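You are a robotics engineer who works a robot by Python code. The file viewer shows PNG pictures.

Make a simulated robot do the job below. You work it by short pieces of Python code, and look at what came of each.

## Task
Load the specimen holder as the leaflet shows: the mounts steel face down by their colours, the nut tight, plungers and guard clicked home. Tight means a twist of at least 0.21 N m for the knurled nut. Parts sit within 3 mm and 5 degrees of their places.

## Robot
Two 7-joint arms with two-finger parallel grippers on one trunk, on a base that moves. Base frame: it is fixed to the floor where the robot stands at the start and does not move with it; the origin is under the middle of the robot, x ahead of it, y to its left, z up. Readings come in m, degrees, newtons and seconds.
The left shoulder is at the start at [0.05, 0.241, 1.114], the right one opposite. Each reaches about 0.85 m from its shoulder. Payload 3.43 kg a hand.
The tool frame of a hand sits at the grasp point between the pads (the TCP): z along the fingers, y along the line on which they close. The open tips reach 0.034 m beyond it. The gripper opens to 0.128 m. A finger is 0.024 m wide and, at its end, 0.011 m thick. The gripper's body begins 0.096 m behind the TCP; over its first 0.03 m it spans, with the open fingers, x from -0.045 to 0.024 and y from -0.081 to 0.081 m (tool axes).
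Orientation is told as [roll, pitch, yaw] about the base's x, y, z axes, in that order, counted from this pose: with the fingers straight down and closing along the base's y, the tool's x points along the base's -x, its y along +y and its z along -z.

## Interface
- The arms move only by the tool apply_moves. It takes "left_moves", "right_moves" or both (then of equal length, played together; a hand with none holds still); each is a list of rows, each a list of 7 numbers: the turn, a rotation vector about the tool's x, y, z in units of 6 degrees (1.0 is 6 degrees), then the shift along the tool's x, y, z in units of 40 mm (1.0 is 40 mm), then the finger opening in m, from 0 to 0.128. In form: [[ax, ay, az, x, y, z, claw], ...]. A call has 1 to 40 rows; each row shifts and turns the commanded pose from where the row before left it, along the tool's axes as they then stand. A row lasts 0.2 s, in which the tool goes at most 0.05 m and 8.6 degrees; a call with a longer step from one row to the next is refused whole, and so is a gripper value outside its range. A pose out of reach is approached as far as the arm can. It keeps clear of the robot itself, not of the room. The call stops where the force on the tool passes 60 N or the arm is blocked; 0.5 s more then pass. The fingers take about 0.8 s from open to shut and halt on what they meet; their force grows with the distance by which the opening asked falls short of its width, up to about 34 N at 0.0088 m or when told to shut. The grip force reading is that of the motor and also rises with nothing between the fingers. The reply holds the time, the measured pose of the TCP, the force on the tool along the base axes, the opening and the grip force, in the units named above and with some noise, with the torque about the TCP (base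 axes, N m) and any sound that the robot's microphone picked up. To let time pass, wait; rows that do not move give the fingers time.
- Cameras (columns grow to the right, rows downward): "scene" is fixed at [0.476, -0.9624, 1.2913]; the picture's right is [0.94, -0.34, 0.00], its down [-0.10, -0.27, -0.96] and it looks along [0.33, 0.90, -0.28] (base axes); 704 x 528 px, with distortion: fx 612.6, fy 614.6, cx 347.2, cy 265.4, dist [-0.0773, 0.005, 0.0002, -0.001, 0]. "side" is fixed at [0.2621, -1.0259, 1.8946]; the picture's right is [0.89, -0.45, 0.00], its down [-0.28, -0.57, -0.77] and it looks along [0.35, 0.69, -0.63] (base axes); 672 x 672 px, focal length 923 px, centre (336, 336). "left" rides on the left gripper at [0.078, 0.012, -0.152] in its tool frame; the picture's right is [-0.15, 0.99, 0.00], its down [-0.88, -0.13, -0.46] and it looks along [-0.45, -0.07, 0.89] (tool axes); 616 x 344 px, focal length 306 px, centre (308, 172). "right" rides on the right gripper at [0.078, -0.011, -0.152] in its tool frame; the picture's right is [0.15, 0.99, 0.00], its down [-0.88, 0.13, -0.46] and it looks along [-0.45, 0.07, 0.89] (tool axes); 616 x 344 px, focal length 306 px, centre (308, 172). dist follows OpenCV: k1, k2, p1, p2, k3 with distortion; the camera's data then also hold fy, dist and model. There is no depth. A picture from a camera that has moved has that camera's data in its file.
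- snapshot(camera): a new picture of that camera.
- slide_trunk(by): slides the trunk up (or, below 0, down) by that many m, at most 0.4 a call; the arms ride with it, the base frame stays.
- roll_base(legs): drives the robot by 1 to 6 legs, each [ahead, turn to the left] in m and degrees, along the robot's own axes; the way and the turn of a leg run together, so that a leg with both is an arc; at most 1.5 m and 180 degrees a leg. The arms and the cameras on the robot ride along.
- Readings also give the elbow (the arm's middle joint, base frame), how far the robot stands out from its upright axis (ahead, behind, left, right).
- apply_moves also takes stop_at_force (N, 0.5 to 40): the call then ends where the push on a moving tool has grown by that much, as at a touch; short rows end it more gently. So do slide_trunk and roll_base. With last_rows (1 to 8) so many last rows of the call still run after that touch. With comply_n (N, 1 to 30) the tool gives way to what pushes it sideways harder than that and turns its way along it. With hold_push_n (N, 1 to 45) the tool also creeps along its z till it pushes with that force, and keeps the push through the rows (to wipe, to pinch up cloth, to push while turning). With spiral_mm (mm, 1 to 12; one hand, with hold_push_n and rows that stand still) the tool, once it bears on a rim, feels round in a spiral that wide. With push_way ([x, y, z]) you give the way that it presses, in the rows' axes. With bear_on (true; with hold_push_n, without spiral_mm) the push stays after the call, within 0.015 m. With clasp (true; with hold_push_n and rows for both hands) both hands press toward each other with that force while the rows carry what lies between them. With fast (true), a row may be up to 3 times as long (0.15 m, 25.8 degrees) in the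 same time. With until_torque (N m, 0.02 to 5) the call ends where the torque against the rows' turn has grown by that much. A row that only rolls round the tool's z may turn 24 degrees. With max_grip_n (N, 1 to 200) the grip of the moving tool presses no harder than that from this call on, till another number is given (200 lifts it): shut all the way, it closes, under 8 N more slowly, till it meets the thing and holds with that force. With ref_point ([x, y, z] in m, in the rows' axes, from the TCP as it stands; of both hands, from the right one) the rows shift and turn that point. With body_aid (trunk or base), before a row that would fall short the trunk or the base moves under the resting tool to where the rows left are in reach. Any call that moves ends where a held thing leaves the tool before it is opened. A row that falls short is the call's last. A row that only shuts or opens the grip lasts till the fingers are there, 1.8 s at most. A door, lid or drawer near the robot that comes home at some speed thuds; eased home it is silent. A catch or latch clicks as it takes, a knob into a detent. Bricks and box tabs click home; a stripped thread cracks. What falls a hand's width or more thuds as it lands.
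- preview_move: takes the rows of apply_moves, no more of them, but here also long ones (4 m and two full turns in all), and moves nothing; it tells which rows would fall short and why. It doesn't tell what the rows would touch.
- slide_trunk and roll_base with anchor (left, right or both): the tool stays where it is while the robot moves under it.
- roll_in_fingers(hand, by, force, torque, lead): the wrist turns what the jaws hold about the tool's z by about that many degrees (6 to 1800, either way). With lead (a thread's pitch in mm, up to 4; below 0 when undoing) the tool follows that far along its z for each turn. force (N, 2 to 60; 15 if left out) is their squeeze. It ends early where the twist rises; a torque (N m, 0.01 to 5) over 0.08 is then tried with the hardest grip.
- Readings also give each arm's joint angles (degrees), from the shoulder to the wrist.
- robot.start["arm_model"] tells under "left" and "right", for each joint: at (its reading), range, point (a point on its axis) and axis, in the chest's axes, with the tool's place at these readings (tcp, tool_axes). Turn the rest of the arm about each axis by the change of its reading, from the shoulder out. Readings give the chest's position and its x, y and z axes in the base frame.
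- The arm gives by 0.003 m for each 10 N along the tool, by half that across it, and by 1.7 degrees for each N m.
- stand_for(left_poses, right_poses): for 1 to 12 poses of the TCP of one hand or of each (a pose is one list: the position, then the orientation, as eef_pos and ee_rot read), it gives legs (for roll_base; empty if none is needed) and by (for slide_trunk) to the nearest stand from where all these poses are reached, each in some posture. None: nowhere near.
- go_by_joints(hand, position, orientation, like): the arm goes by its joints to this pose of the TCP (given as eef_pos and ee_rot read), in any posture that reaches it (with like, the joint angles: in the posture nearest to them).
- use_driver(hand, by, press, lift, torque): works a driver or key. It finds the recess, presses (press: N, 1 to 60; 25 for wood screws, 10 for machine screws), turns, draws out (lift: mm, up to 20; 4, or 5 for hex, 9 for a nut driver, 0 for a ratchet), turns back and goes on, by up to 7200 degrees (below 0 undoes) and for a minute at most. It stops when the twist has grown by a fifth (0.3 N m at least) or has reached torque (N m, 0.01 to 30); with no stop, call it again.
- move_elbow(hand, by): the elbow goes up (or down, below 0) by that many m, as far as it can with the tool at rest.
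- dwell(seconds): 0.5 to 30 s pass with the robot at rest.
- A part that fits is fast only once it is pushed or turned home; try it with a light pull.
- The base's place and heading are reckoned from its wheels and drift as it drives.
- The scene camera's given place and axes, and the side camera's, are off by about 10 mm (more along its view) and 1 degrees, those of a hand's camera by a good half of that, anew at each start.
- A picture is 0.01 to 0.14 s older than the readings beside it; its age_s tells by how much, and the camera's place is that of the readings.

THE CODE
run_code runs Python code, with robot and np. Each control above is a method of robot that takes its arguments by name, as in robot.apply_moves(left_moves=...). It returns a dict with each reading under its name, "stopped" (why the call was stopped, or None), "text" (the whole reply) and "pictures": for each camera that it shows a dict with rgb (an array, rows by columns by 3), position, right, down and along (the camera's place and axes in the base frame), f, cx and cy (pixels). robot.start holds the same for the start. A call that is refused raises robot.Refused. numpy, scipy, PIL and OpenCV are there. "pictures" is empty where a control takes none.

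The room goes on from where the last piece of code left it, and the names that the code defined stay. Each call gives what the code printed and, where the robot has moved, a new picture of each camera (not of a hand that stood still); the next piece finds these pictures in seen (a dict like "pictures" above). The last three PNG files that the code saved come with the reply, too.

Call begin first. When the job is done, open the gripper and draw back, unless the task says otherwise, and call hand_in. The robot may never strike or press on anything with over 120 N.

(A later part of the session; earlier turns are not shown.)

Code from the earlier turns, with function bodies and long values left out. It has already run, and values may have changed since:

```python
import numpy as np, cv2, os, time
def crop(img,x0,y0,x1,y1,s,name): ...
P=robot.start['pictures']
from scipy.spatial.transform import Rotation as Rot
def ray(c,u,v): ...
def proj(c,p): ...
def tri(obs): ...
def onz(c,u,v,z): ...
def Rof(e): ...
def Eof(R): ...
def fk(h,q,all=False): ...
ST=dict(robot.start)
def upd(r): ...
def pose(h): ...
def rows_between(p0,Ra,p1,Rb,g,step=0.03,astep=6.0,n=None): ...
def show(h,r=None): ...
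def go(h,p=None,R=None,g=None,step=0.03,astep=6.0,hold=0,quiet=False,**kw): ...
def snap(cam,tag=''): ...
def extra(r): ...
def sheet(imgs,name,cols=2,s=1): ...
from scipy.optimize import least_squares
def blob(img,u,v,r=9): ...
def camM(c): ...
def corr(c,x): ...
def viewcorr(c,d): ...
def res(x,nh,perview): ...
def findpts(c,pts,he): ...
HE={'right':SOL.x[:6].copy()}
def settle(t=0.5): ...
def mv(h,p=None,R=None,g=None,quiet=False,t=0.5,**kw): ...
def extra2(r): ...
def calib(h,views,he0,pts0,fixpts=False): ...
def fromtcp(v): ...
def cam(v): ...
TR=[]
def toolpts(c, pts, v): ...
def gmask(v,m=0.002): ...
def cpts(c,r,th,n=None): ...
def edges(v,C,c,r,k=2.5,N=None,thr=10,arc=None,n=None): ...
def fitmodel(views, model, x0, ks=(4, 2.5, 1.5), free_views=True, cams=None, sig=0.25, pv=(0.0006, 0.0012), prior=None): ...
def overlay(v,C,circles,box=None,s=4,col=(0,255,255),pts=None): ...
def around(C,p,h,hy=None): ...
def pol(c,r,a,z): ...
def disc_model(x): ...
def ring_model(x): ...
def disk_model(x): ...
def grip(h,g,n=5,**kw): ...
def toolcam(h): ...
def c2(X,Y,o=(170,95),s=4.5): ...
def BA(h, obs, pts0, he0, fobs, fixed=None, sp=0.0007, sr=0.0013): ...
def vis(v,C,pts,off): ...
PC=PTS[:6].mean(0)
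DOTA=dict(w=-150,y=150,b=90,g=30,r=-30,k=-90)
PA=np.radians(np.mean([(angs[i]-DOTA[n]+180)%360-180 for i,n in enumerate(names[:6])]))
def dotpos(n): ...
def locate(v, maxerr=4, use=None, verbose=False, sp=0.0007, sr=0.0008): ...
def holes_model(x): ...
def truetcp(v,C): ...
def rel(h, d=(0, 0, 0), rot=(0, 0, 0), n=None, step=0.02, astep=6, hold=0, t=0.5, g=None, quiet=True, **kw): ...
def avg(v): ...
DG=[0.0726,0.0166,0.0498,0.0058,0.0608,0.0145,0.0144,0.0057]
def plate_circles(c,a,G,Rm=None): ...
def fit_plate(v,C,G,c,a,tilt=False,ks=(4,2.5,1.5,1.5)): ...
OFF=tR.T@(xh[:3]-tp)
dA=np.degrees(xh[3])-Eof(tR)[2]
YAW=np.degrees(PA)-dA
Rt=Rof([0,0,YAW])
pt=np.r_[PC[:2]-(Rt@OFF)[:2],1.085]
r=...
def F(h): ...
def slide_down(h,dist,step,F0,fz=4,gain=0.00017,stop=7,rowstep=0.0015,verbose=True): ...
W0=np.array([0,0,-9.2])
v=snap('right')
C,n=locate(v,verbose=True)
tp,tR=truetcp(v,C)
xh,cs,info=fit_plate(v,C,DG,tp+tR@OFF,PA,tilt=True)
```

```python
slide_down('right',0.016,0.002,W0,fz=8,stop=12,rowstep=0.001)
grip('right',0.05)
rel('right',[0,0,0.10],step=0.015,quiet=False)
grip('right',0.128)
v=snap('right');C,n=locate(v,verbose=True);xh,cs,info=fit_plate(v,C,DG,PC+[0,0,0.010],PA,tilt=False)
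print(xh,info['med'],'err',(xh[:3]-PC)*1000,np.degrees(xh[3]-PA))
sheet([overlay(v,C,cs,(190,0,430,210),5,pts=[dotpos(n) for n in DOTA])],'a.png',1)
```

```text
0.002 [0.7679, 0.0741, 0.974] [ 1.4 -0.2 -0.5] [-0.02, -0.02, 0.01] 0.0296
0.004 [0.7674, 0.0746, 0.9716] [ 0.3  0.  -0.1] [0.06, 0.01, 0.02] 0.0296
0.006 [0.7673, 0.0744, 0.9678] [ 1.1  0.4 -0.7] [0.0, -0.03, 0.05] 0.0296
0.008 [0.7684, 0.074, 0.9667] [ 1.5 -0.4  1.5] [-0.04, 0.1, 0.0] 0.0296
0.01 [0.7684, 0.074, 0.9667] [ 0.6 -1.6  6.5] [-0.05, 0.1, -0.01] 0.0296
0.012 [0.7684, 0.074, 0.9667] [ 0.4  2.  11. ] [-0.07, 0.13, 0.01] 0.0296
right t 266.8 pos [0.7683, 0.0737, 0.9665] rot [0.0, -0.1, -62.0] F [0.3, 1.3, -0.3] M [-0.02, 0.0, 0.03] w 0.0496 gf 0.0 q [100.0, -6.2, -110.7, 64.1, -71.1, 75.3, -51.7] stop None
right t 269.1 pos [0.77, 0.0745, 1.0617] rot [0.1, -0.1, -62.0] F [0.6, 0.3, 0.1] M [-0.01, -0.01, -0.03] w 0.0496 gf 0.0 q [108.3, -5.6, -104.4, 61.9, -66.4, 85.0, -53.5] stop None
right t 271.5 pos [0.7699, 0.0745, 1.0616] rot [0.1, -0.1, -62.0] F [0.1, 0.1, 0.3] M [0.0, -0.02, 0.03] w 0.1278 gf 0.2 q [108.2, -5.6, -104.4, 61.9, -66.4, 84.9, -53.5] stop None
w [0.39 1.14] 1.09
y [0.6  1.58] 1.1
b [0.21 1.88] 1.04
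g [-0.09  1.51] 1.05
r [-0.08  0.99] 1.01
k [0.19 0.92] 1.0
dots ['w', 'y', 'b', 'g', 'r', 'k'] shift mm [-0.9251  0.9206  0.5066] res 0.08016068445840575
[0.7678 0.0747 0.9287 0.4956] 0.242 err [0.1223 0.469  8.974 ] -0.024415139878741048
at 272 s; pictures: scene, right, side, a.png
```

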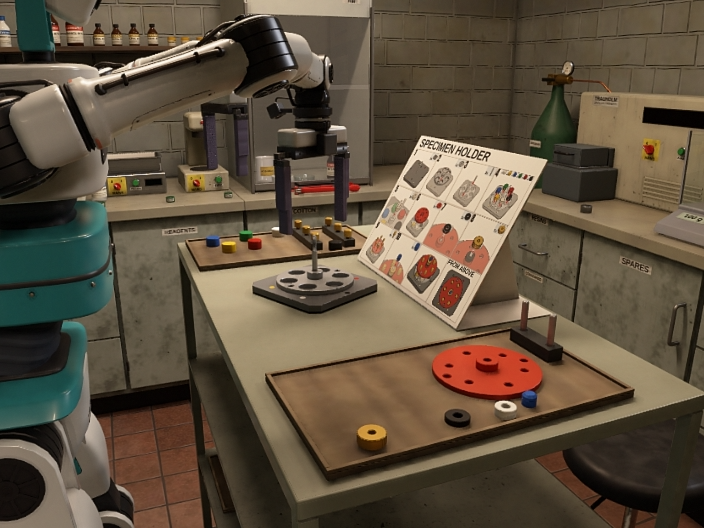

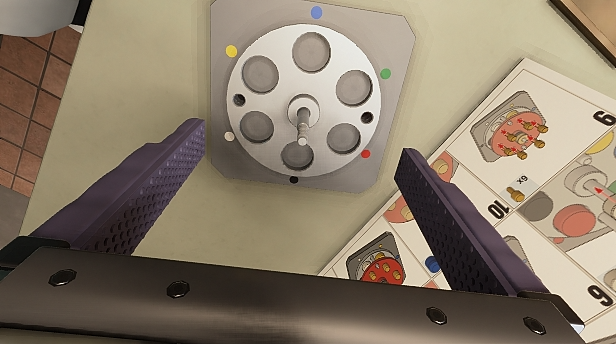

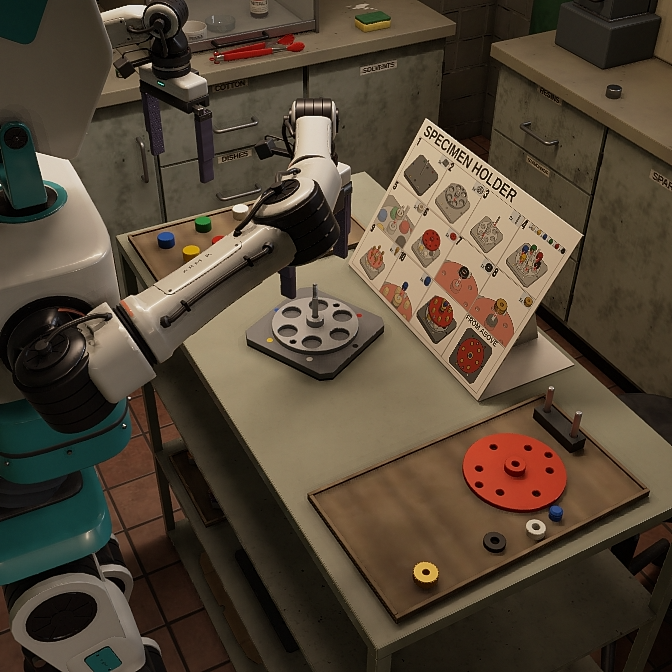

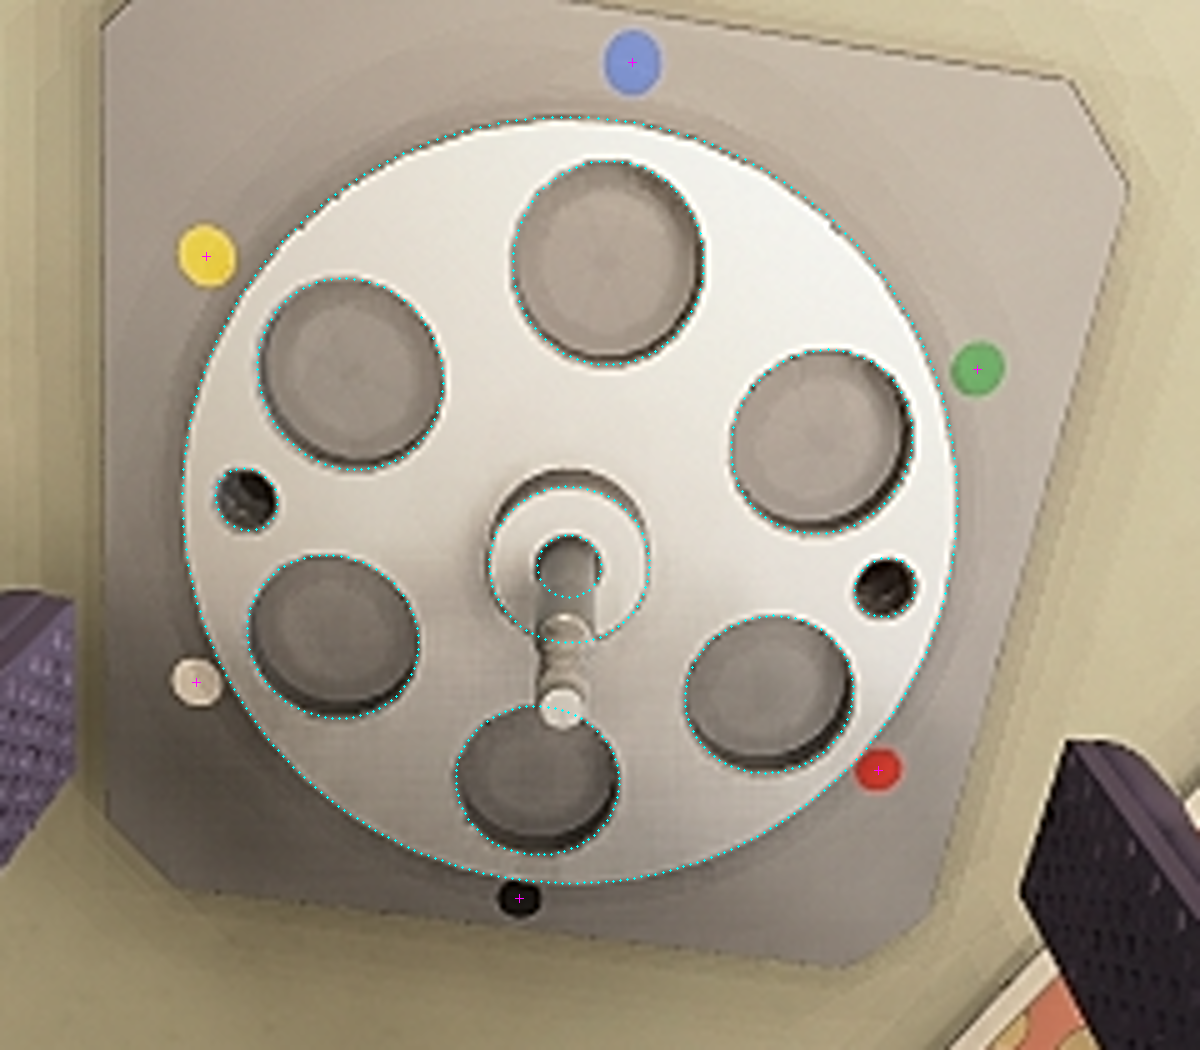

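```python
ZD=0.9295
mv('right',[0.78,-0.15,1.10],[0,0,-40],g=0.05)
PV=[]
mv('right',[0.90,-0.34,1.04],[0,-10,-60]);PV.append(snap('right'))
mv('right',[0.94,-0.30,1.045],[0,-20,-5]);PV.append(snap('right'))
mv('right',[0.975,-0.328,1.045],[0,-20,-5]);PV.append(snap('right'))
sheet([cv2.resize(v['rgb'][0:260,150:520],None,fx=2,fy=2,interpolation=cv2.INTER_CUBIC) for v in PV+[TR[7]]],'a.png')
```

```text
right t 274.1 pos [0.7807, -0.1491, 1.1008] rot [-0.2, 0.1, -39.7] F [0.6, -0.4, 0.3] M [-0.01, 0.05, -0.01] w 0.0495 gf 0.1 q [114.1, 30.4, -105.0, 85.8, -69.2, 89.6, -87.4] stop None
right t 276.6 pos [0.8989, -0.3421, 1.0388] rot [0.2, -9.9, -60.1] F [0.1, -0.1, 0.2] M [0.03, 0.0, -0.01] w 0.0495 gf 0.1 q [106.1, 33.6, -113.5, 57.4, -80.8, 83.7, -98.5] stop None
right t 279.4 pos [0.9397, -0.2981, 1.0473] rot [-0.2, -20.0, -5.1] F [-0.3, -0.4, -0.7] M [0.0, -0.03, 0.0] w 0.0495 gf 0.0 q [104.7, 37.0, -108.3, 66.0, -86.8, 69.8, -145.6] stop None
right t 280.7 pos [0.9757, -0.3289, 1.0428] rot [-0.1, -20.1, -4.6] F [-0.6, -0.2, -0.4] M [-0.02, 0.0, -0.02] w 0.0495 gf 0.0 q [100.7, 31.8, -106.1, 48.7, -83.8, 69.6, -158.2] stop None
at 281 s; pictures: scene, right, side, a.png
```

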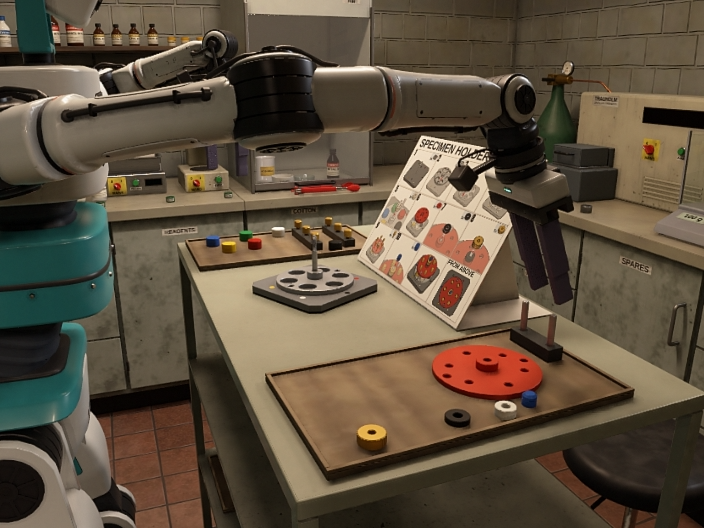

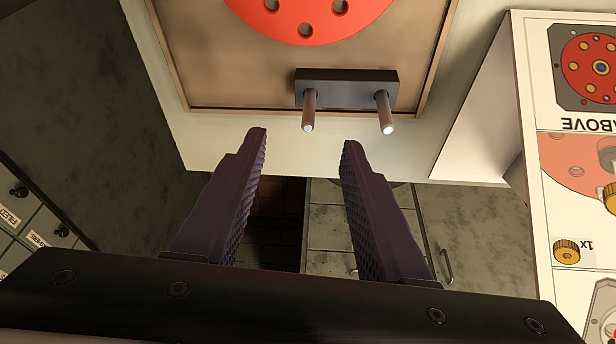

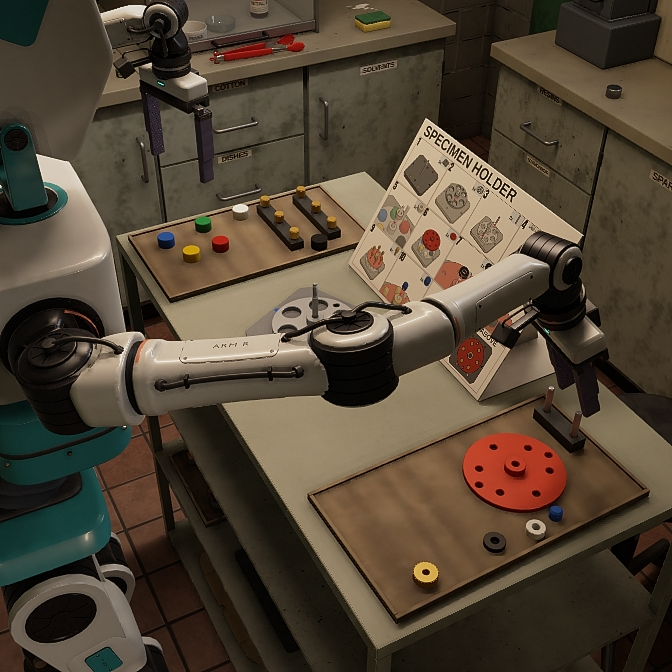

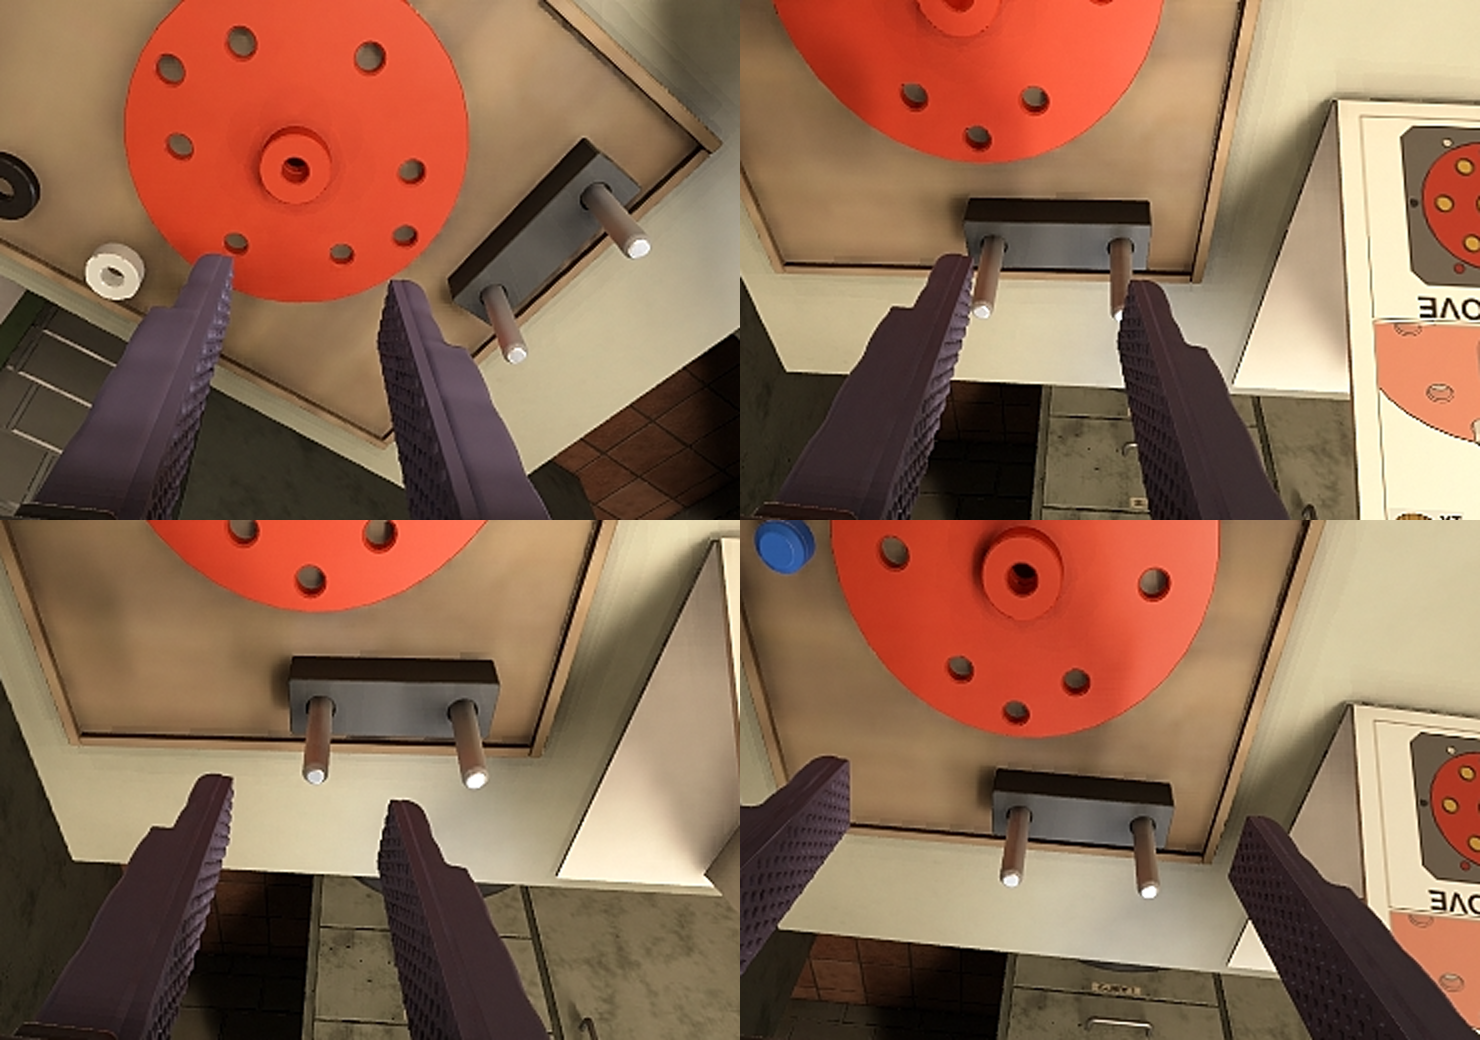

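```python
def bl(v,u,w,r=6):
    b=blob(v['rgb'],u,w,r);return b[:2] if b else (u,w)
A=[(PV[0],408,177),(PV[1],271,155.5),(PV[2],307.5,128),(TR[7],285.5,180),(TR[5],552,70)]
B=[(PV[0],469.5,123.5),(PV[2],388.5,129),(TR[7],354.5,185.5),(TR[0],293,266)]
pA,e=tri([(cam(v),*bl(v,u,w)) for v,u,w in A]);print(pA,e)
pB,e=tri([(cam(v),*bl(v,u,w)) for v,u,w in B]);print(pB,e)
ims=[]
for v in(PV[0],PV[2],TR[5]):
    C=cam(v);cs=[((p[0],p[1],z),r,None) for p in(pA,pB) for z,r in((p[2],0.0035),(0.93,0.005))]
    ims.append(overlay(v,C,cs,around(C,(pA+pB)/2-[0,0,0.03],70,60),5))
sheet(ims,'a.png',2)
```

```text
[ 0.9919 -0.3278  0.9814] [0.0007, 0.0009, 0.0013, 0.0005, 0.0013]
[ 0.9894 -0.2694  0.9794] [0.0006, 0.0005, 0.001, 0.0008]
at 281 s; pictures: a.png
```

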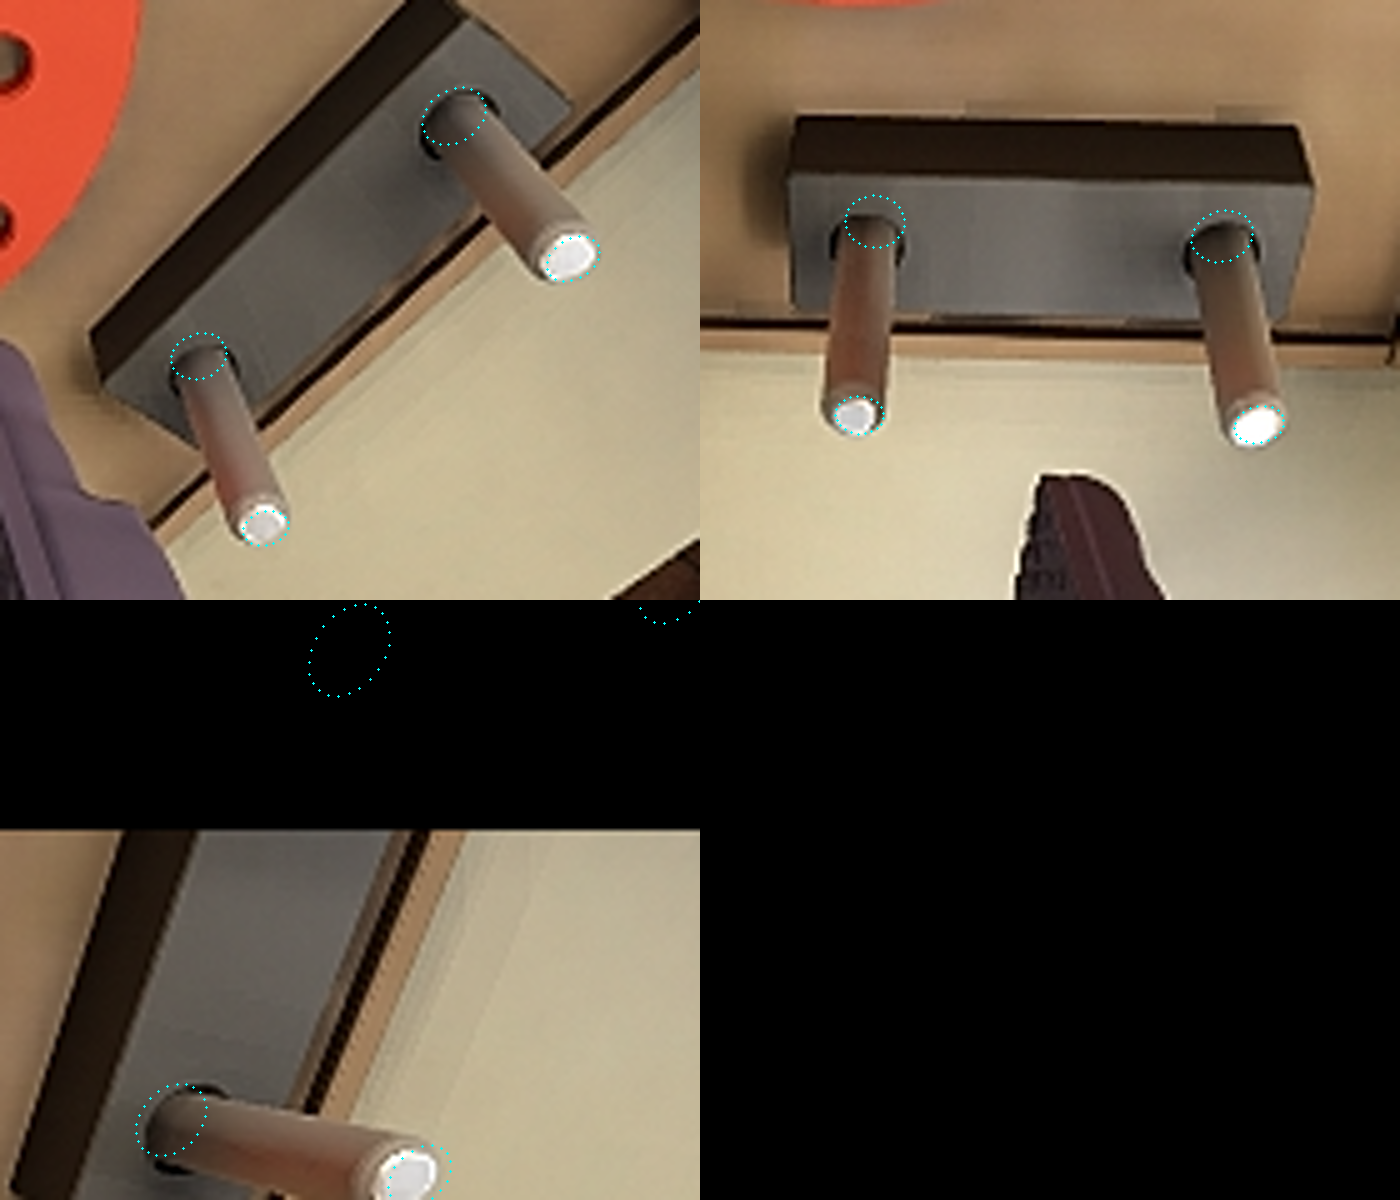

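```python
Rp=Rof([0,-20,-5]);pA=np.array([0.9913,-0.3283,0.981]);pB=np.array([0.9888,-0.2695,0.981])
tA=pA-[0,0,0.011]-0.022*Rp[:,2]
mv('right',tA+[0,0,0.04],Rp,g=0.034,step=0.01)
mv('right',tA,Rp,step=0.008,stop_at_force=4)
v=snap('right');C=cam(v);u=proj(C,pA)[0];b=bl(v,*u);tp,tR=truetcp(v,C);top=onz(C,*b,0.981);print(top,tR.T@(top-[0,0,0.011]-tp)*1000)
sheet([overlay(v,C,[(pA,0.0035,None)],(240,70,370,200),8)],'a.png',1)
```

```text
right t 281.9 pos [0.9829, -0.3278, 1.0315] rot [-0.3, -20.2, -5.0] F [-0.5, 1.0, 0.0] M [0.01, 0.0, 0.0] w 0.0335 gf 0.0 q [99.0, 29.7, -105.9, 45.2, -83.7, 68.6, -159.0] stop None
right t 284.4 pos [0.9845, -0.3263, 0.9917] rot [0.4, -19.8, -5.3] F [-0.1, -0.6, -0.2] M [0.02, -0.01, -0.01] w 0.0335 gf 0.1 q [94.8, 29.4, -105.7, 44.1, -83.9, 65.0, -159.3] stop None
[ 0.9927 -0.3285  0.981 ] [-0.7866 -1.5597 23.5868]
at 284 s; pictures: scene, right, side, a.png
```

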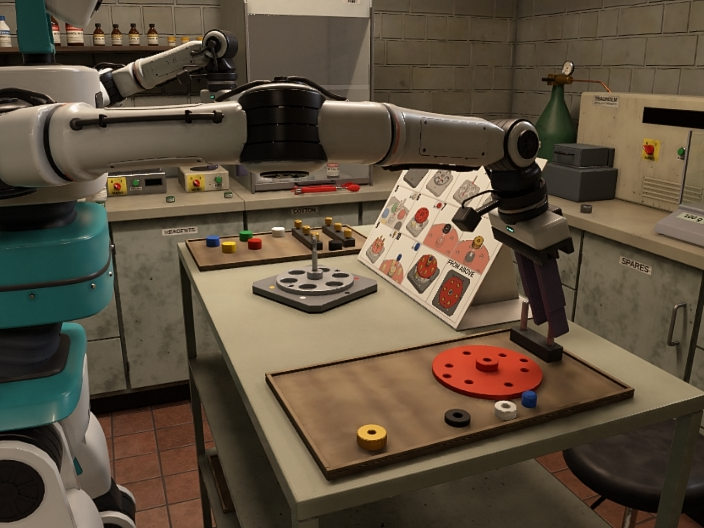

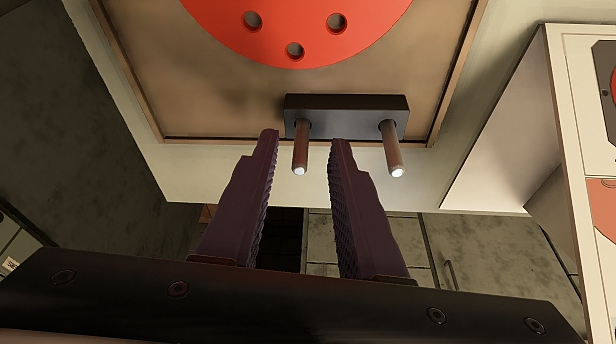

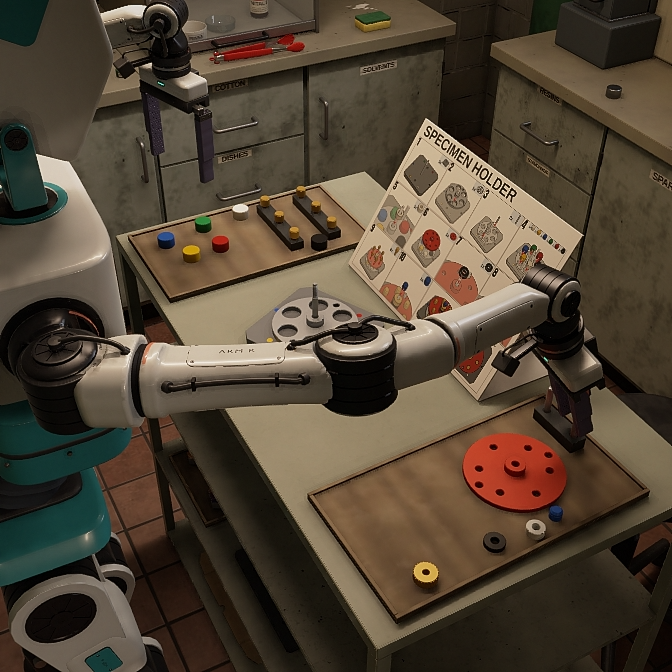

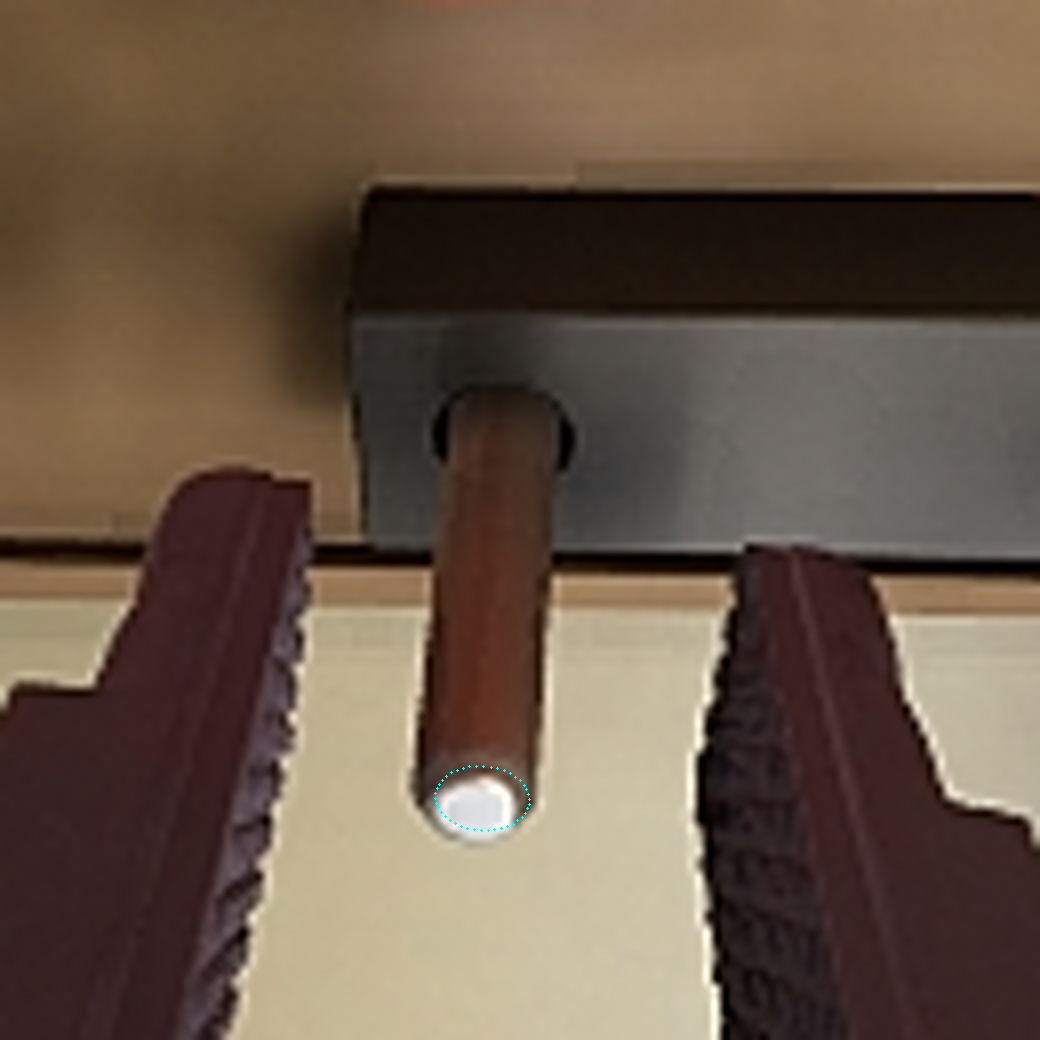

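```python
rel('right',[0,-0.0018,0],rot=(-0.3,0,0),quiet=False)
v0=snap('right');C=cam(v0);u=proj(C,pA)[0];b=bl(v0,*u);tp,tR=truetcp(v0,C);top=onz(C,*b,0.981);print(top,tR.T@(top-[0,0,0.011]-tp)*1000)
grip('right',0.0,n=6)
Rgrasp=pose('right')[1];v1=snap('right')
rel('right',[0,0,0.012],step=0.002,quiet=False,stop_at_force=6)
rel('right',[0,0,0.04],step=0.004,quiet=False,stop_at_force=6)
v=snap('right')
sheet([overlay(w,cam(w),[],(260,70,350,200),6) for w in(v0,v1,v)],'a.png',3)
crop(snap('scene')['rgb'],490,230,610,380,6,'b.png')
```

```text
right t 285.4 pos [0.9848, -0.3281, 0.9911] rot [0.0, -19.5, -5.2] F [-1.1, 0.0, -0.4] M [-0.01, 0.04, 0.0] w 0.0335 gf 0.1 q [94.8, 29.2, -105.9, 43.5, -84.0, 65.3, -159.6] stop None
[ 0.9925 -0.3281  0.981 ] [-0.3889  0.9286 22.8156]
right t 287.9 pos [0.9847, -0.328, 0.9911] rot [0.0, -19.5, -5.2] F [0.6, 0.0, -0.7] M [0.0, -0.01, 0.0] w 0.0088 gf 33.8 q [94.8, 29.2, -105.9, 43.5, -84.0, 65.3, -159.7] stop None
right t 290.0 pos [0.9863, -0.3283, 1.0032] rot [0.0, -19.5, -5.2] F [1.1, 0.4, 0.1] M [0.03, -0.01, -0.02] w 0.0088 gf 33.9 q [95.2, 29.1, -105.4, 43.3, -84.2, 66.0, -159.8] stop None
right t 293.7 pos [0.9835, -0.3286, 1.0419] rot [0.0, -19.7, -5.2] F [0.6, 0.2, 0.2] M [-0.01, -0.02, 0.01] w 0.0088 gf 33.8 q [98.7, 29.1, -104.5, 43.2, -83.9, 70.0, -160.4] stop None
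at 294 s; pictures: scene, right, side, a.png, b.png
```

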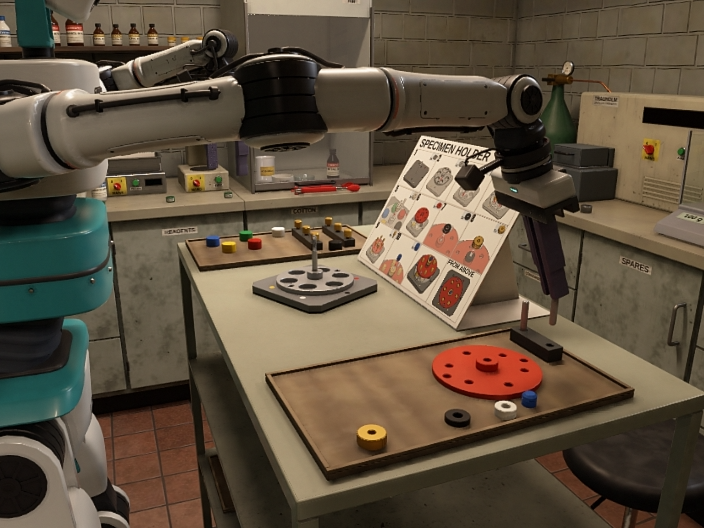

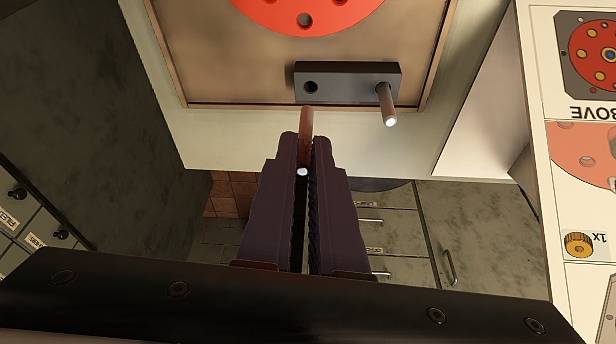

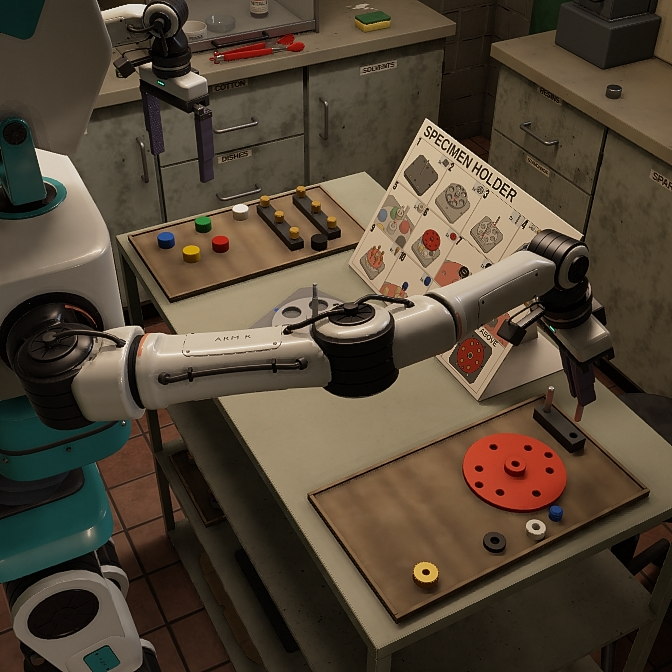

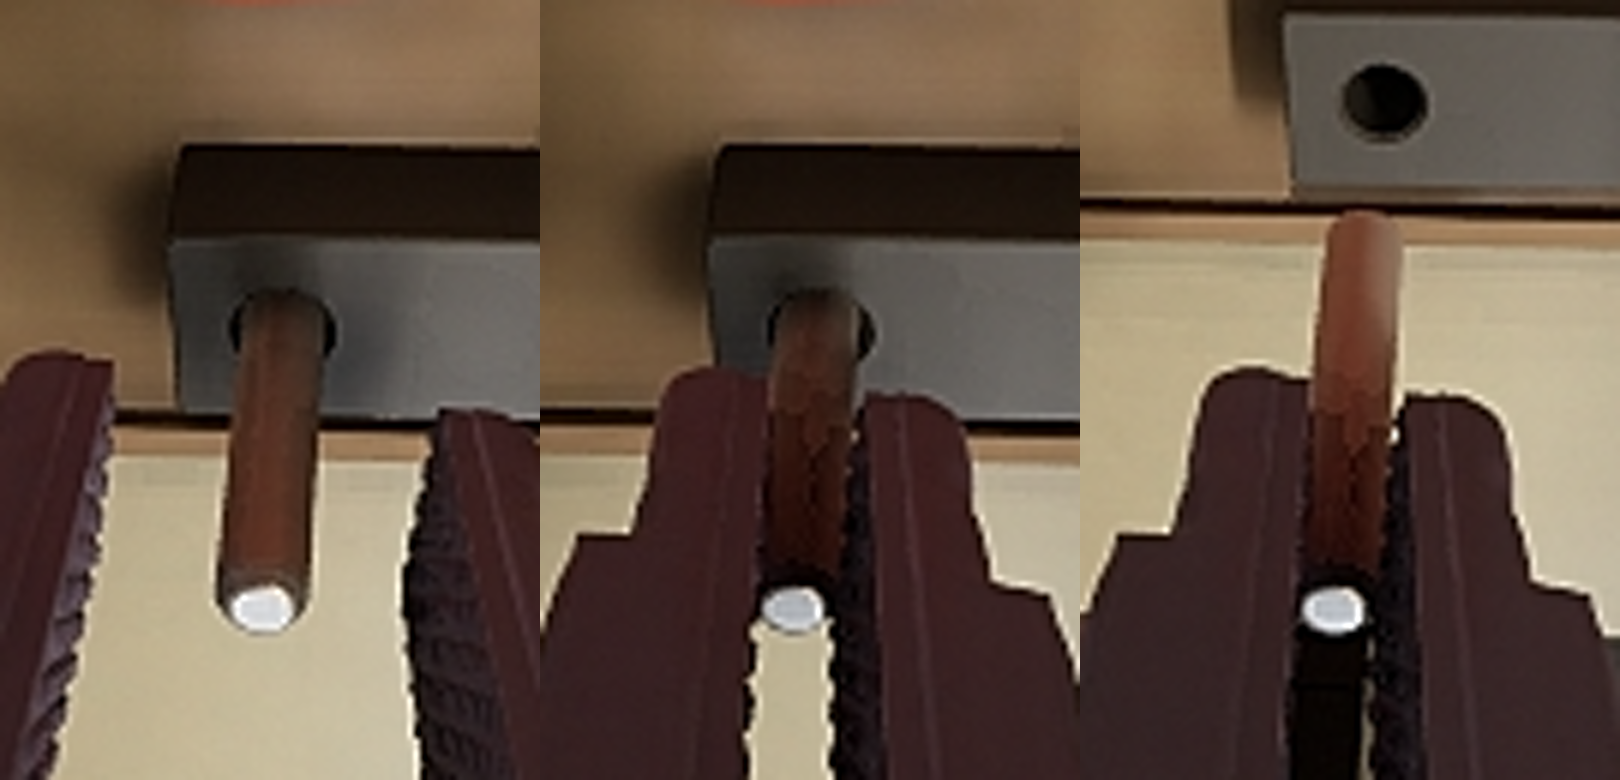

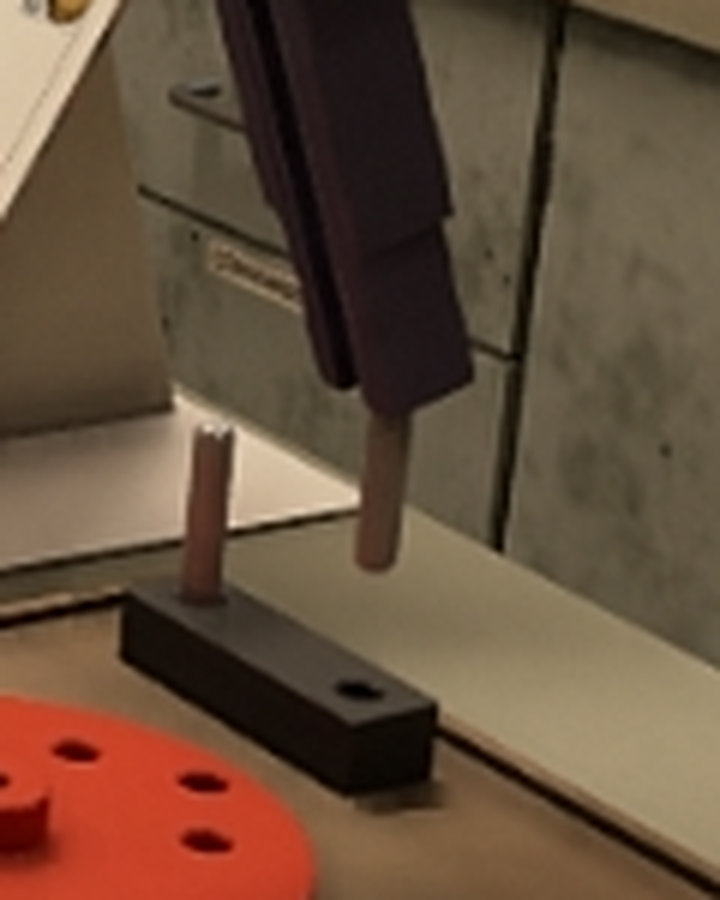

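```python
PINTOP=pose('right')[1].T@np.zeros(3)
tp1,tR1=truetcp(v1,cam(v1));b=bl(v1,*proj(cam(v1),pA)[0]);top=onz(cam(v1),*b,0.9815);PINTOP=tR1.T@(top-tp1);PINAX=tR1.T@np.array([0,0,-1.]);print(PINTOP*1000,PINAX)
def sm(X,Y,o,s): return (o[0]+(X+0.5)/s-0.5,o[1]+(Y+0.5)/s-0.5)
ptop=PC+[0,0,0.090]
sc=[(dotpos('b'),sm(578,368,(170,200),5)),(dotpos('y'),sm(510,437,(170,200),5)),(dotpos('w'),sm(663,488,(170,200),5)),(dotpos('k'),sm(887,463,(170,200),5)),(dotpos('r'),sm(931,392,(170,200),5)),(dotpos('g'),sm(779,349,(170,200),5)),
(ptop,sm(722,180,(170,200),5)),([0.7043,-0.3321,0.935],sm(341,302,(260,290),3.5)),([0.887,-0.339,0.9312],sm(795,244,(260,290),3.5)),([0.6815,-0.439,0.9238],sm(391,497,(260,290),3.5)),([0.8517,-0.439,0.9216],sm(859,404,(260,290),3.5)),(pA,sm(1026,87,(260,290),3.5)),(pB,sm(930,40,(260,290),3.5))]
sd=[(dotpos('b'),sm(628,560,(120,170),4)),(dotpos('y'),sm(599,680,(120,170),4)),(dotpos('w'),sm(758,756,(120,170),4)),(dotpos('k'),sm(941,703,(120,170),4)),(dotpos('r'),sm(957,581,(120,170),4)),(dotpos('g'),sm(802,513,(120,170),4)),
(ptop,sm(780,458,(120,170),4)),([0.7043,-0.3321,0.935],sm(352,460,(300,370),3.5)),([0.887,-0.339,0.9312],sm(753,328,(300,370),3.5)),([0.6815,-0.439,0.9238],sm(441,707,(300,370),3.5)),([0.8517,-0.439,0.9216],sm(825,548,(300,370),3.5)),(pA,sm(976,149,(300,370),3.5)),(pB,sm(880,62,(300,370),3.5))]
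for k,L in(('scene',sc),('side',sd)):
    X=np.array([l[0] for l in L]);U=np.array([l[1] for l in L]);w=np.r_[np.ones(7)*3,np.ones(6)][:,None]
    s=least_squares(lambda x:np.r_[((proj(corr(P[k],x),X)-U)*w).ravel(),x[:3]/0.03],np.zeros(6),x_scale=1e-2);HE[k]=s.x
    print(k,s.x,(proj(corr(P[k],s.x),X)-U).T)
```

```text
[-4.0696  0.3108 11.9183] [ 0.3338 -0.0001  0.9426]
scene [-0.0055  0.0054 -0.0141 -0.0112 -0.0132 -0.0085] [[ 0.1039  0.0114  0.0882 -0.2826  0.0983 -0.024   0.0535  0.1497  0.7647 -0.1496  0.8383 -1.6067 -0.431 ]
 [-0.0417 -0.5114 -0.2057  0.225   0.3674  0.1242  0.1505  0.0149  0.4746  0.3683  1.9608 -1.7892 -2.1426]]
side [-0.0048  0.0038 -0.0009  0.0001 -0.0008 -0.0137] [[ 0.0907  0.193   0.0374 -0.0237 -0.2351  0.008   0.0208  0.0958  0.904  -0.2574  0.5823 -1.6397 -0.4755]
 [-0.0568 -0.0708 -0.0749  0.0801  0.1769  0.2131 -0.3252  0.4877  0.2083  0.6624  1.008  -1.0691 -0.8757]]
at 294 s; pictures: none, as the robot has not moved
```

```python
def upright(axis_tool,yaw,pitch0):
    R=Rof([0,pitch0,yaw]);a=R@axis_tool;ax=np.cross(a,[0,0,-1.]);return Rot.from_rotvec(ax/max(np.linalg.norm(ax),1e-9)*np.arcsin(np.linalg.norm(ax))).as_matrix()@R
PL=0.068
H2=pol(PC,0.0608,PA,ZD);H1=pol(PC,0.0608,PA+np.pi,ZD)
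Ri=upright(PINAX,-5,-19.5);PINBOT=PINTOP+PINAX*PL
mv('right',[0.82,-0.30,1.09],Ri,step=0.025)
mv('right',H2+[0,0,0.09]-Ri@PINBOT,Ri,step=0.025)
mv('right',H2+[0,0,0.008]-Ri@PINBOT,Ri,step=0.008)
def pinview(H,name='a.png'):
    v=snap('right');C,n=locate(v,verbose=True);tp,tR=truetcp(v,C);bot=tp+tR@PINBOT;top=tp+tR@PINTOP
    print('bottom-hole mm',(bot-H)*1000,'axis',tR@PINAX)
    cs=[(H,0.0058,None),(bot-tR@PINAX*0.002,0.005,None),(bot,0.003,None),(top,0.003,None)]
    im=overlay(v,C,cs,around(C,bot+[0,0,0.025],35,55),8)
    s=snap('scene');Cs=cam(s);im2=overlay(s,Cs,cs,around(Cs,bot+[0,0,0.015],22,27),16)
    sheet([im,im2],name,2);return v,C,s
v,C,s=pinview(H2)
```

```text
right t 296.8 pos [0.82, -0.2991, 1.09] rot [0.0, -19.7, -4.7] F [0.1, -0.1, 0.0] M [-0.01, 0.02, 0.01] w 0.0088 gf 33.5 q [114.3, 55.5, -106.3, 99.8, -90.6, 78.5, -131.2] stop None
right t 301.2 pos [0.8158, 0.1043, 1.0999] rot [0.3, -19.5, -5.4] F [0.3, 0.3, -0.9] M [0.0, 0.01, 0.02] w 0.0088 gf 34.7 q [109.3, -9.5, -99.2, 62.1, -86.3, 83.2, -103.4] stop None
right t 304.3 pos [0.8134, 0.1014, 1.0138] rot [-0.2, -19.4, -5.1] F [0.9, 0.6, -1.1] M [0.01, 0.0, 0.01] w 0.0088 gf 33.7 q [103.0, -9.7, -106.2, 65.6, -90.0, 75.6, -98.5] stop None
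g [-0.68  1.1 ] 1.08
k [-0.79  1.72] 0.9
dots ['g', 'k'] shift mm [-0.642   0.4366 -0.7746] res 0.236288084289086
bottom-hole mm [-0.9267 -1.5887  6.1216] axis [-0.0029 -0.0022 -1.    ]
at 304 s; pictures: scene, right, side, a.png
```

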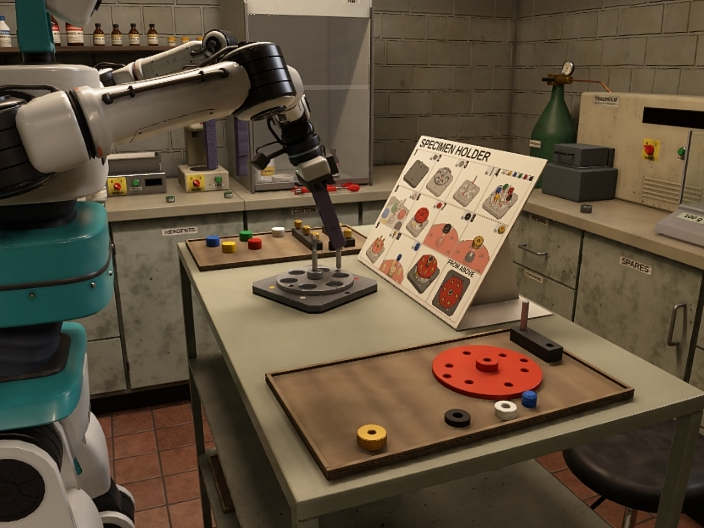

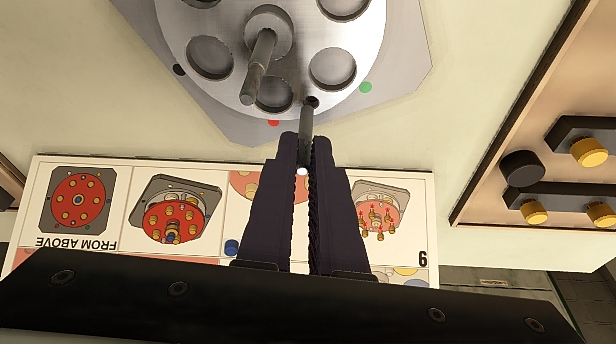

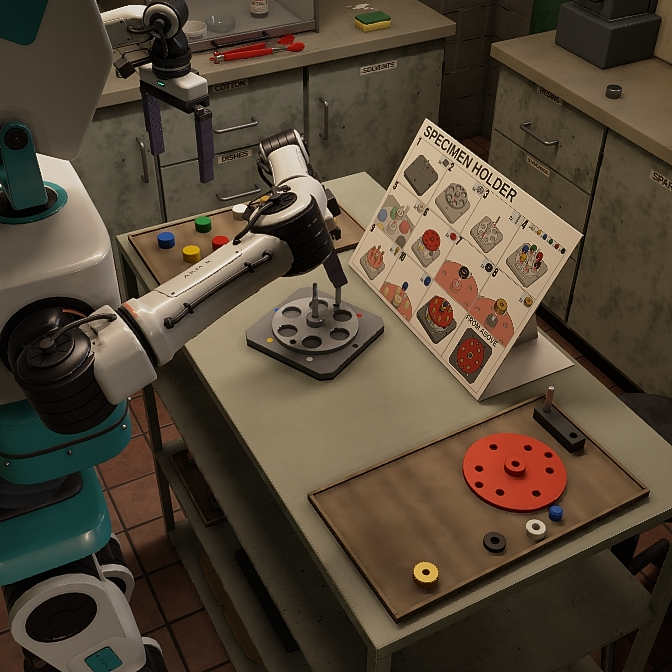

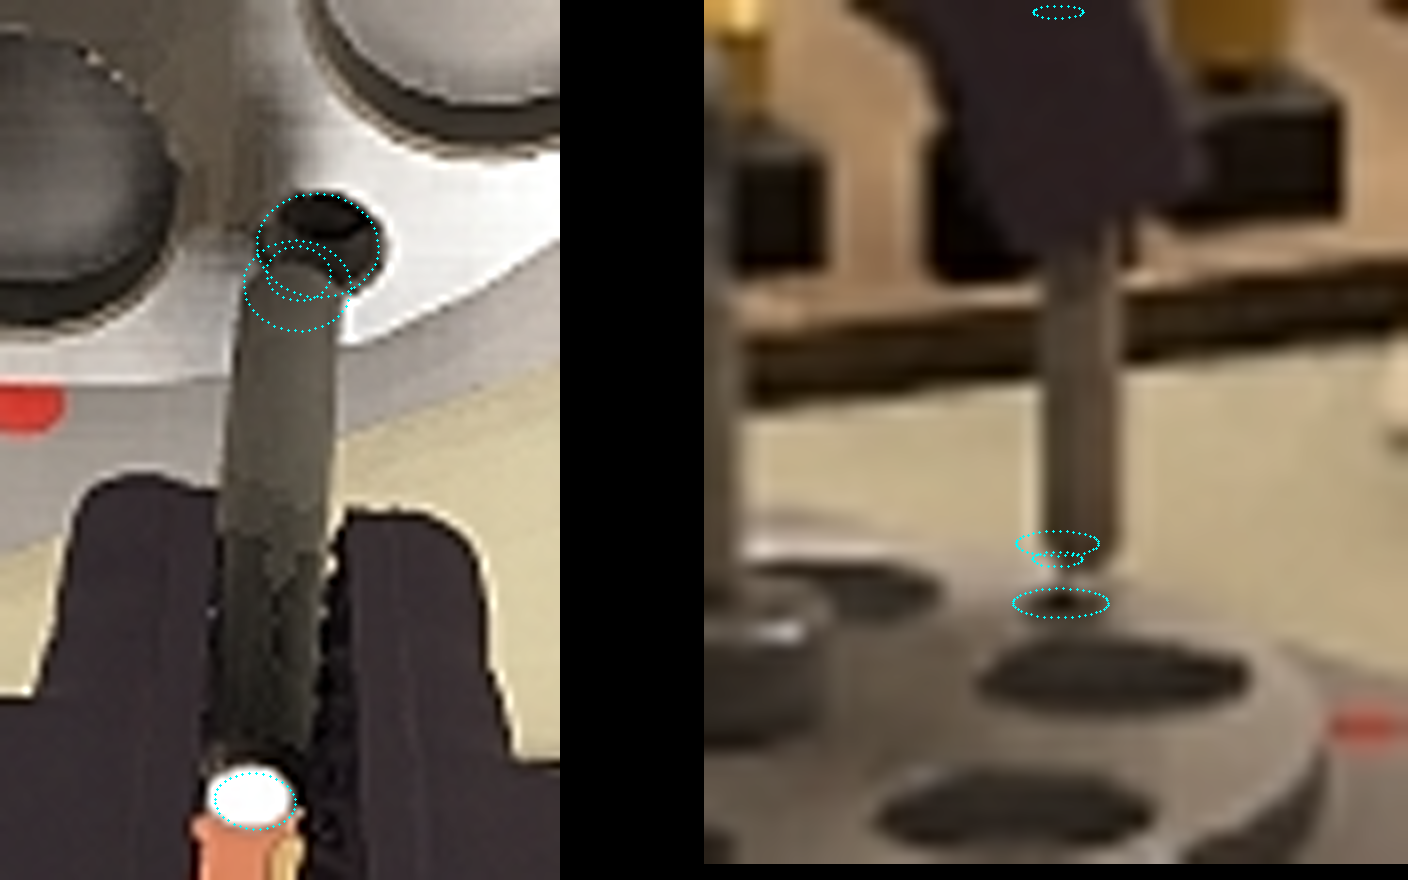

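```python
tc=toolcam('right');d=PINTOP-tc['position'];d/=np.linalg.norm(d);PINTOP=PINTOP+d*0.0034+np.array([0,-0.0002,0]);PL=0.066;PINBOT=PINTOP+PINAX*PL
tp,tR=truetcp(v,C);e=H2-(tp+tR@PINBOT)+[0,0.0003,0];print(e*1000)
rel('right',[e[0],e[1],0.003],quiet=True);rel('right',[0,0,-0.003],quiet=False)
v,C,s=pinview(H2)
```

```text
[-1.5323  2.1417 -5.7877]
right t 306.2 pos [0.8121, 0.1031, 1.0139] rot [-0.2, -19.4, -5.1] F [0.0, 1.4, 0.8] M [0.0, -0.04, 0.01] w 0.0088 gf 33.8 q [103.0, -9.9, -106.1, 65.7, -90.1, 75.6, -98.3] stop None
g [-0.97  1.18] 1.07
k [-0.97  1.82] 0.89
dots ['g', 'k'] shift mm [-0.7646  0.6118 -0.7114] res 0.24411610875866074
bottom-hole mm [-0.0154 -0.1641  5.5591] axis [-0.0023 -0.0012 -1.    ]
at 306 s; pictures: scene, side, a.png
```

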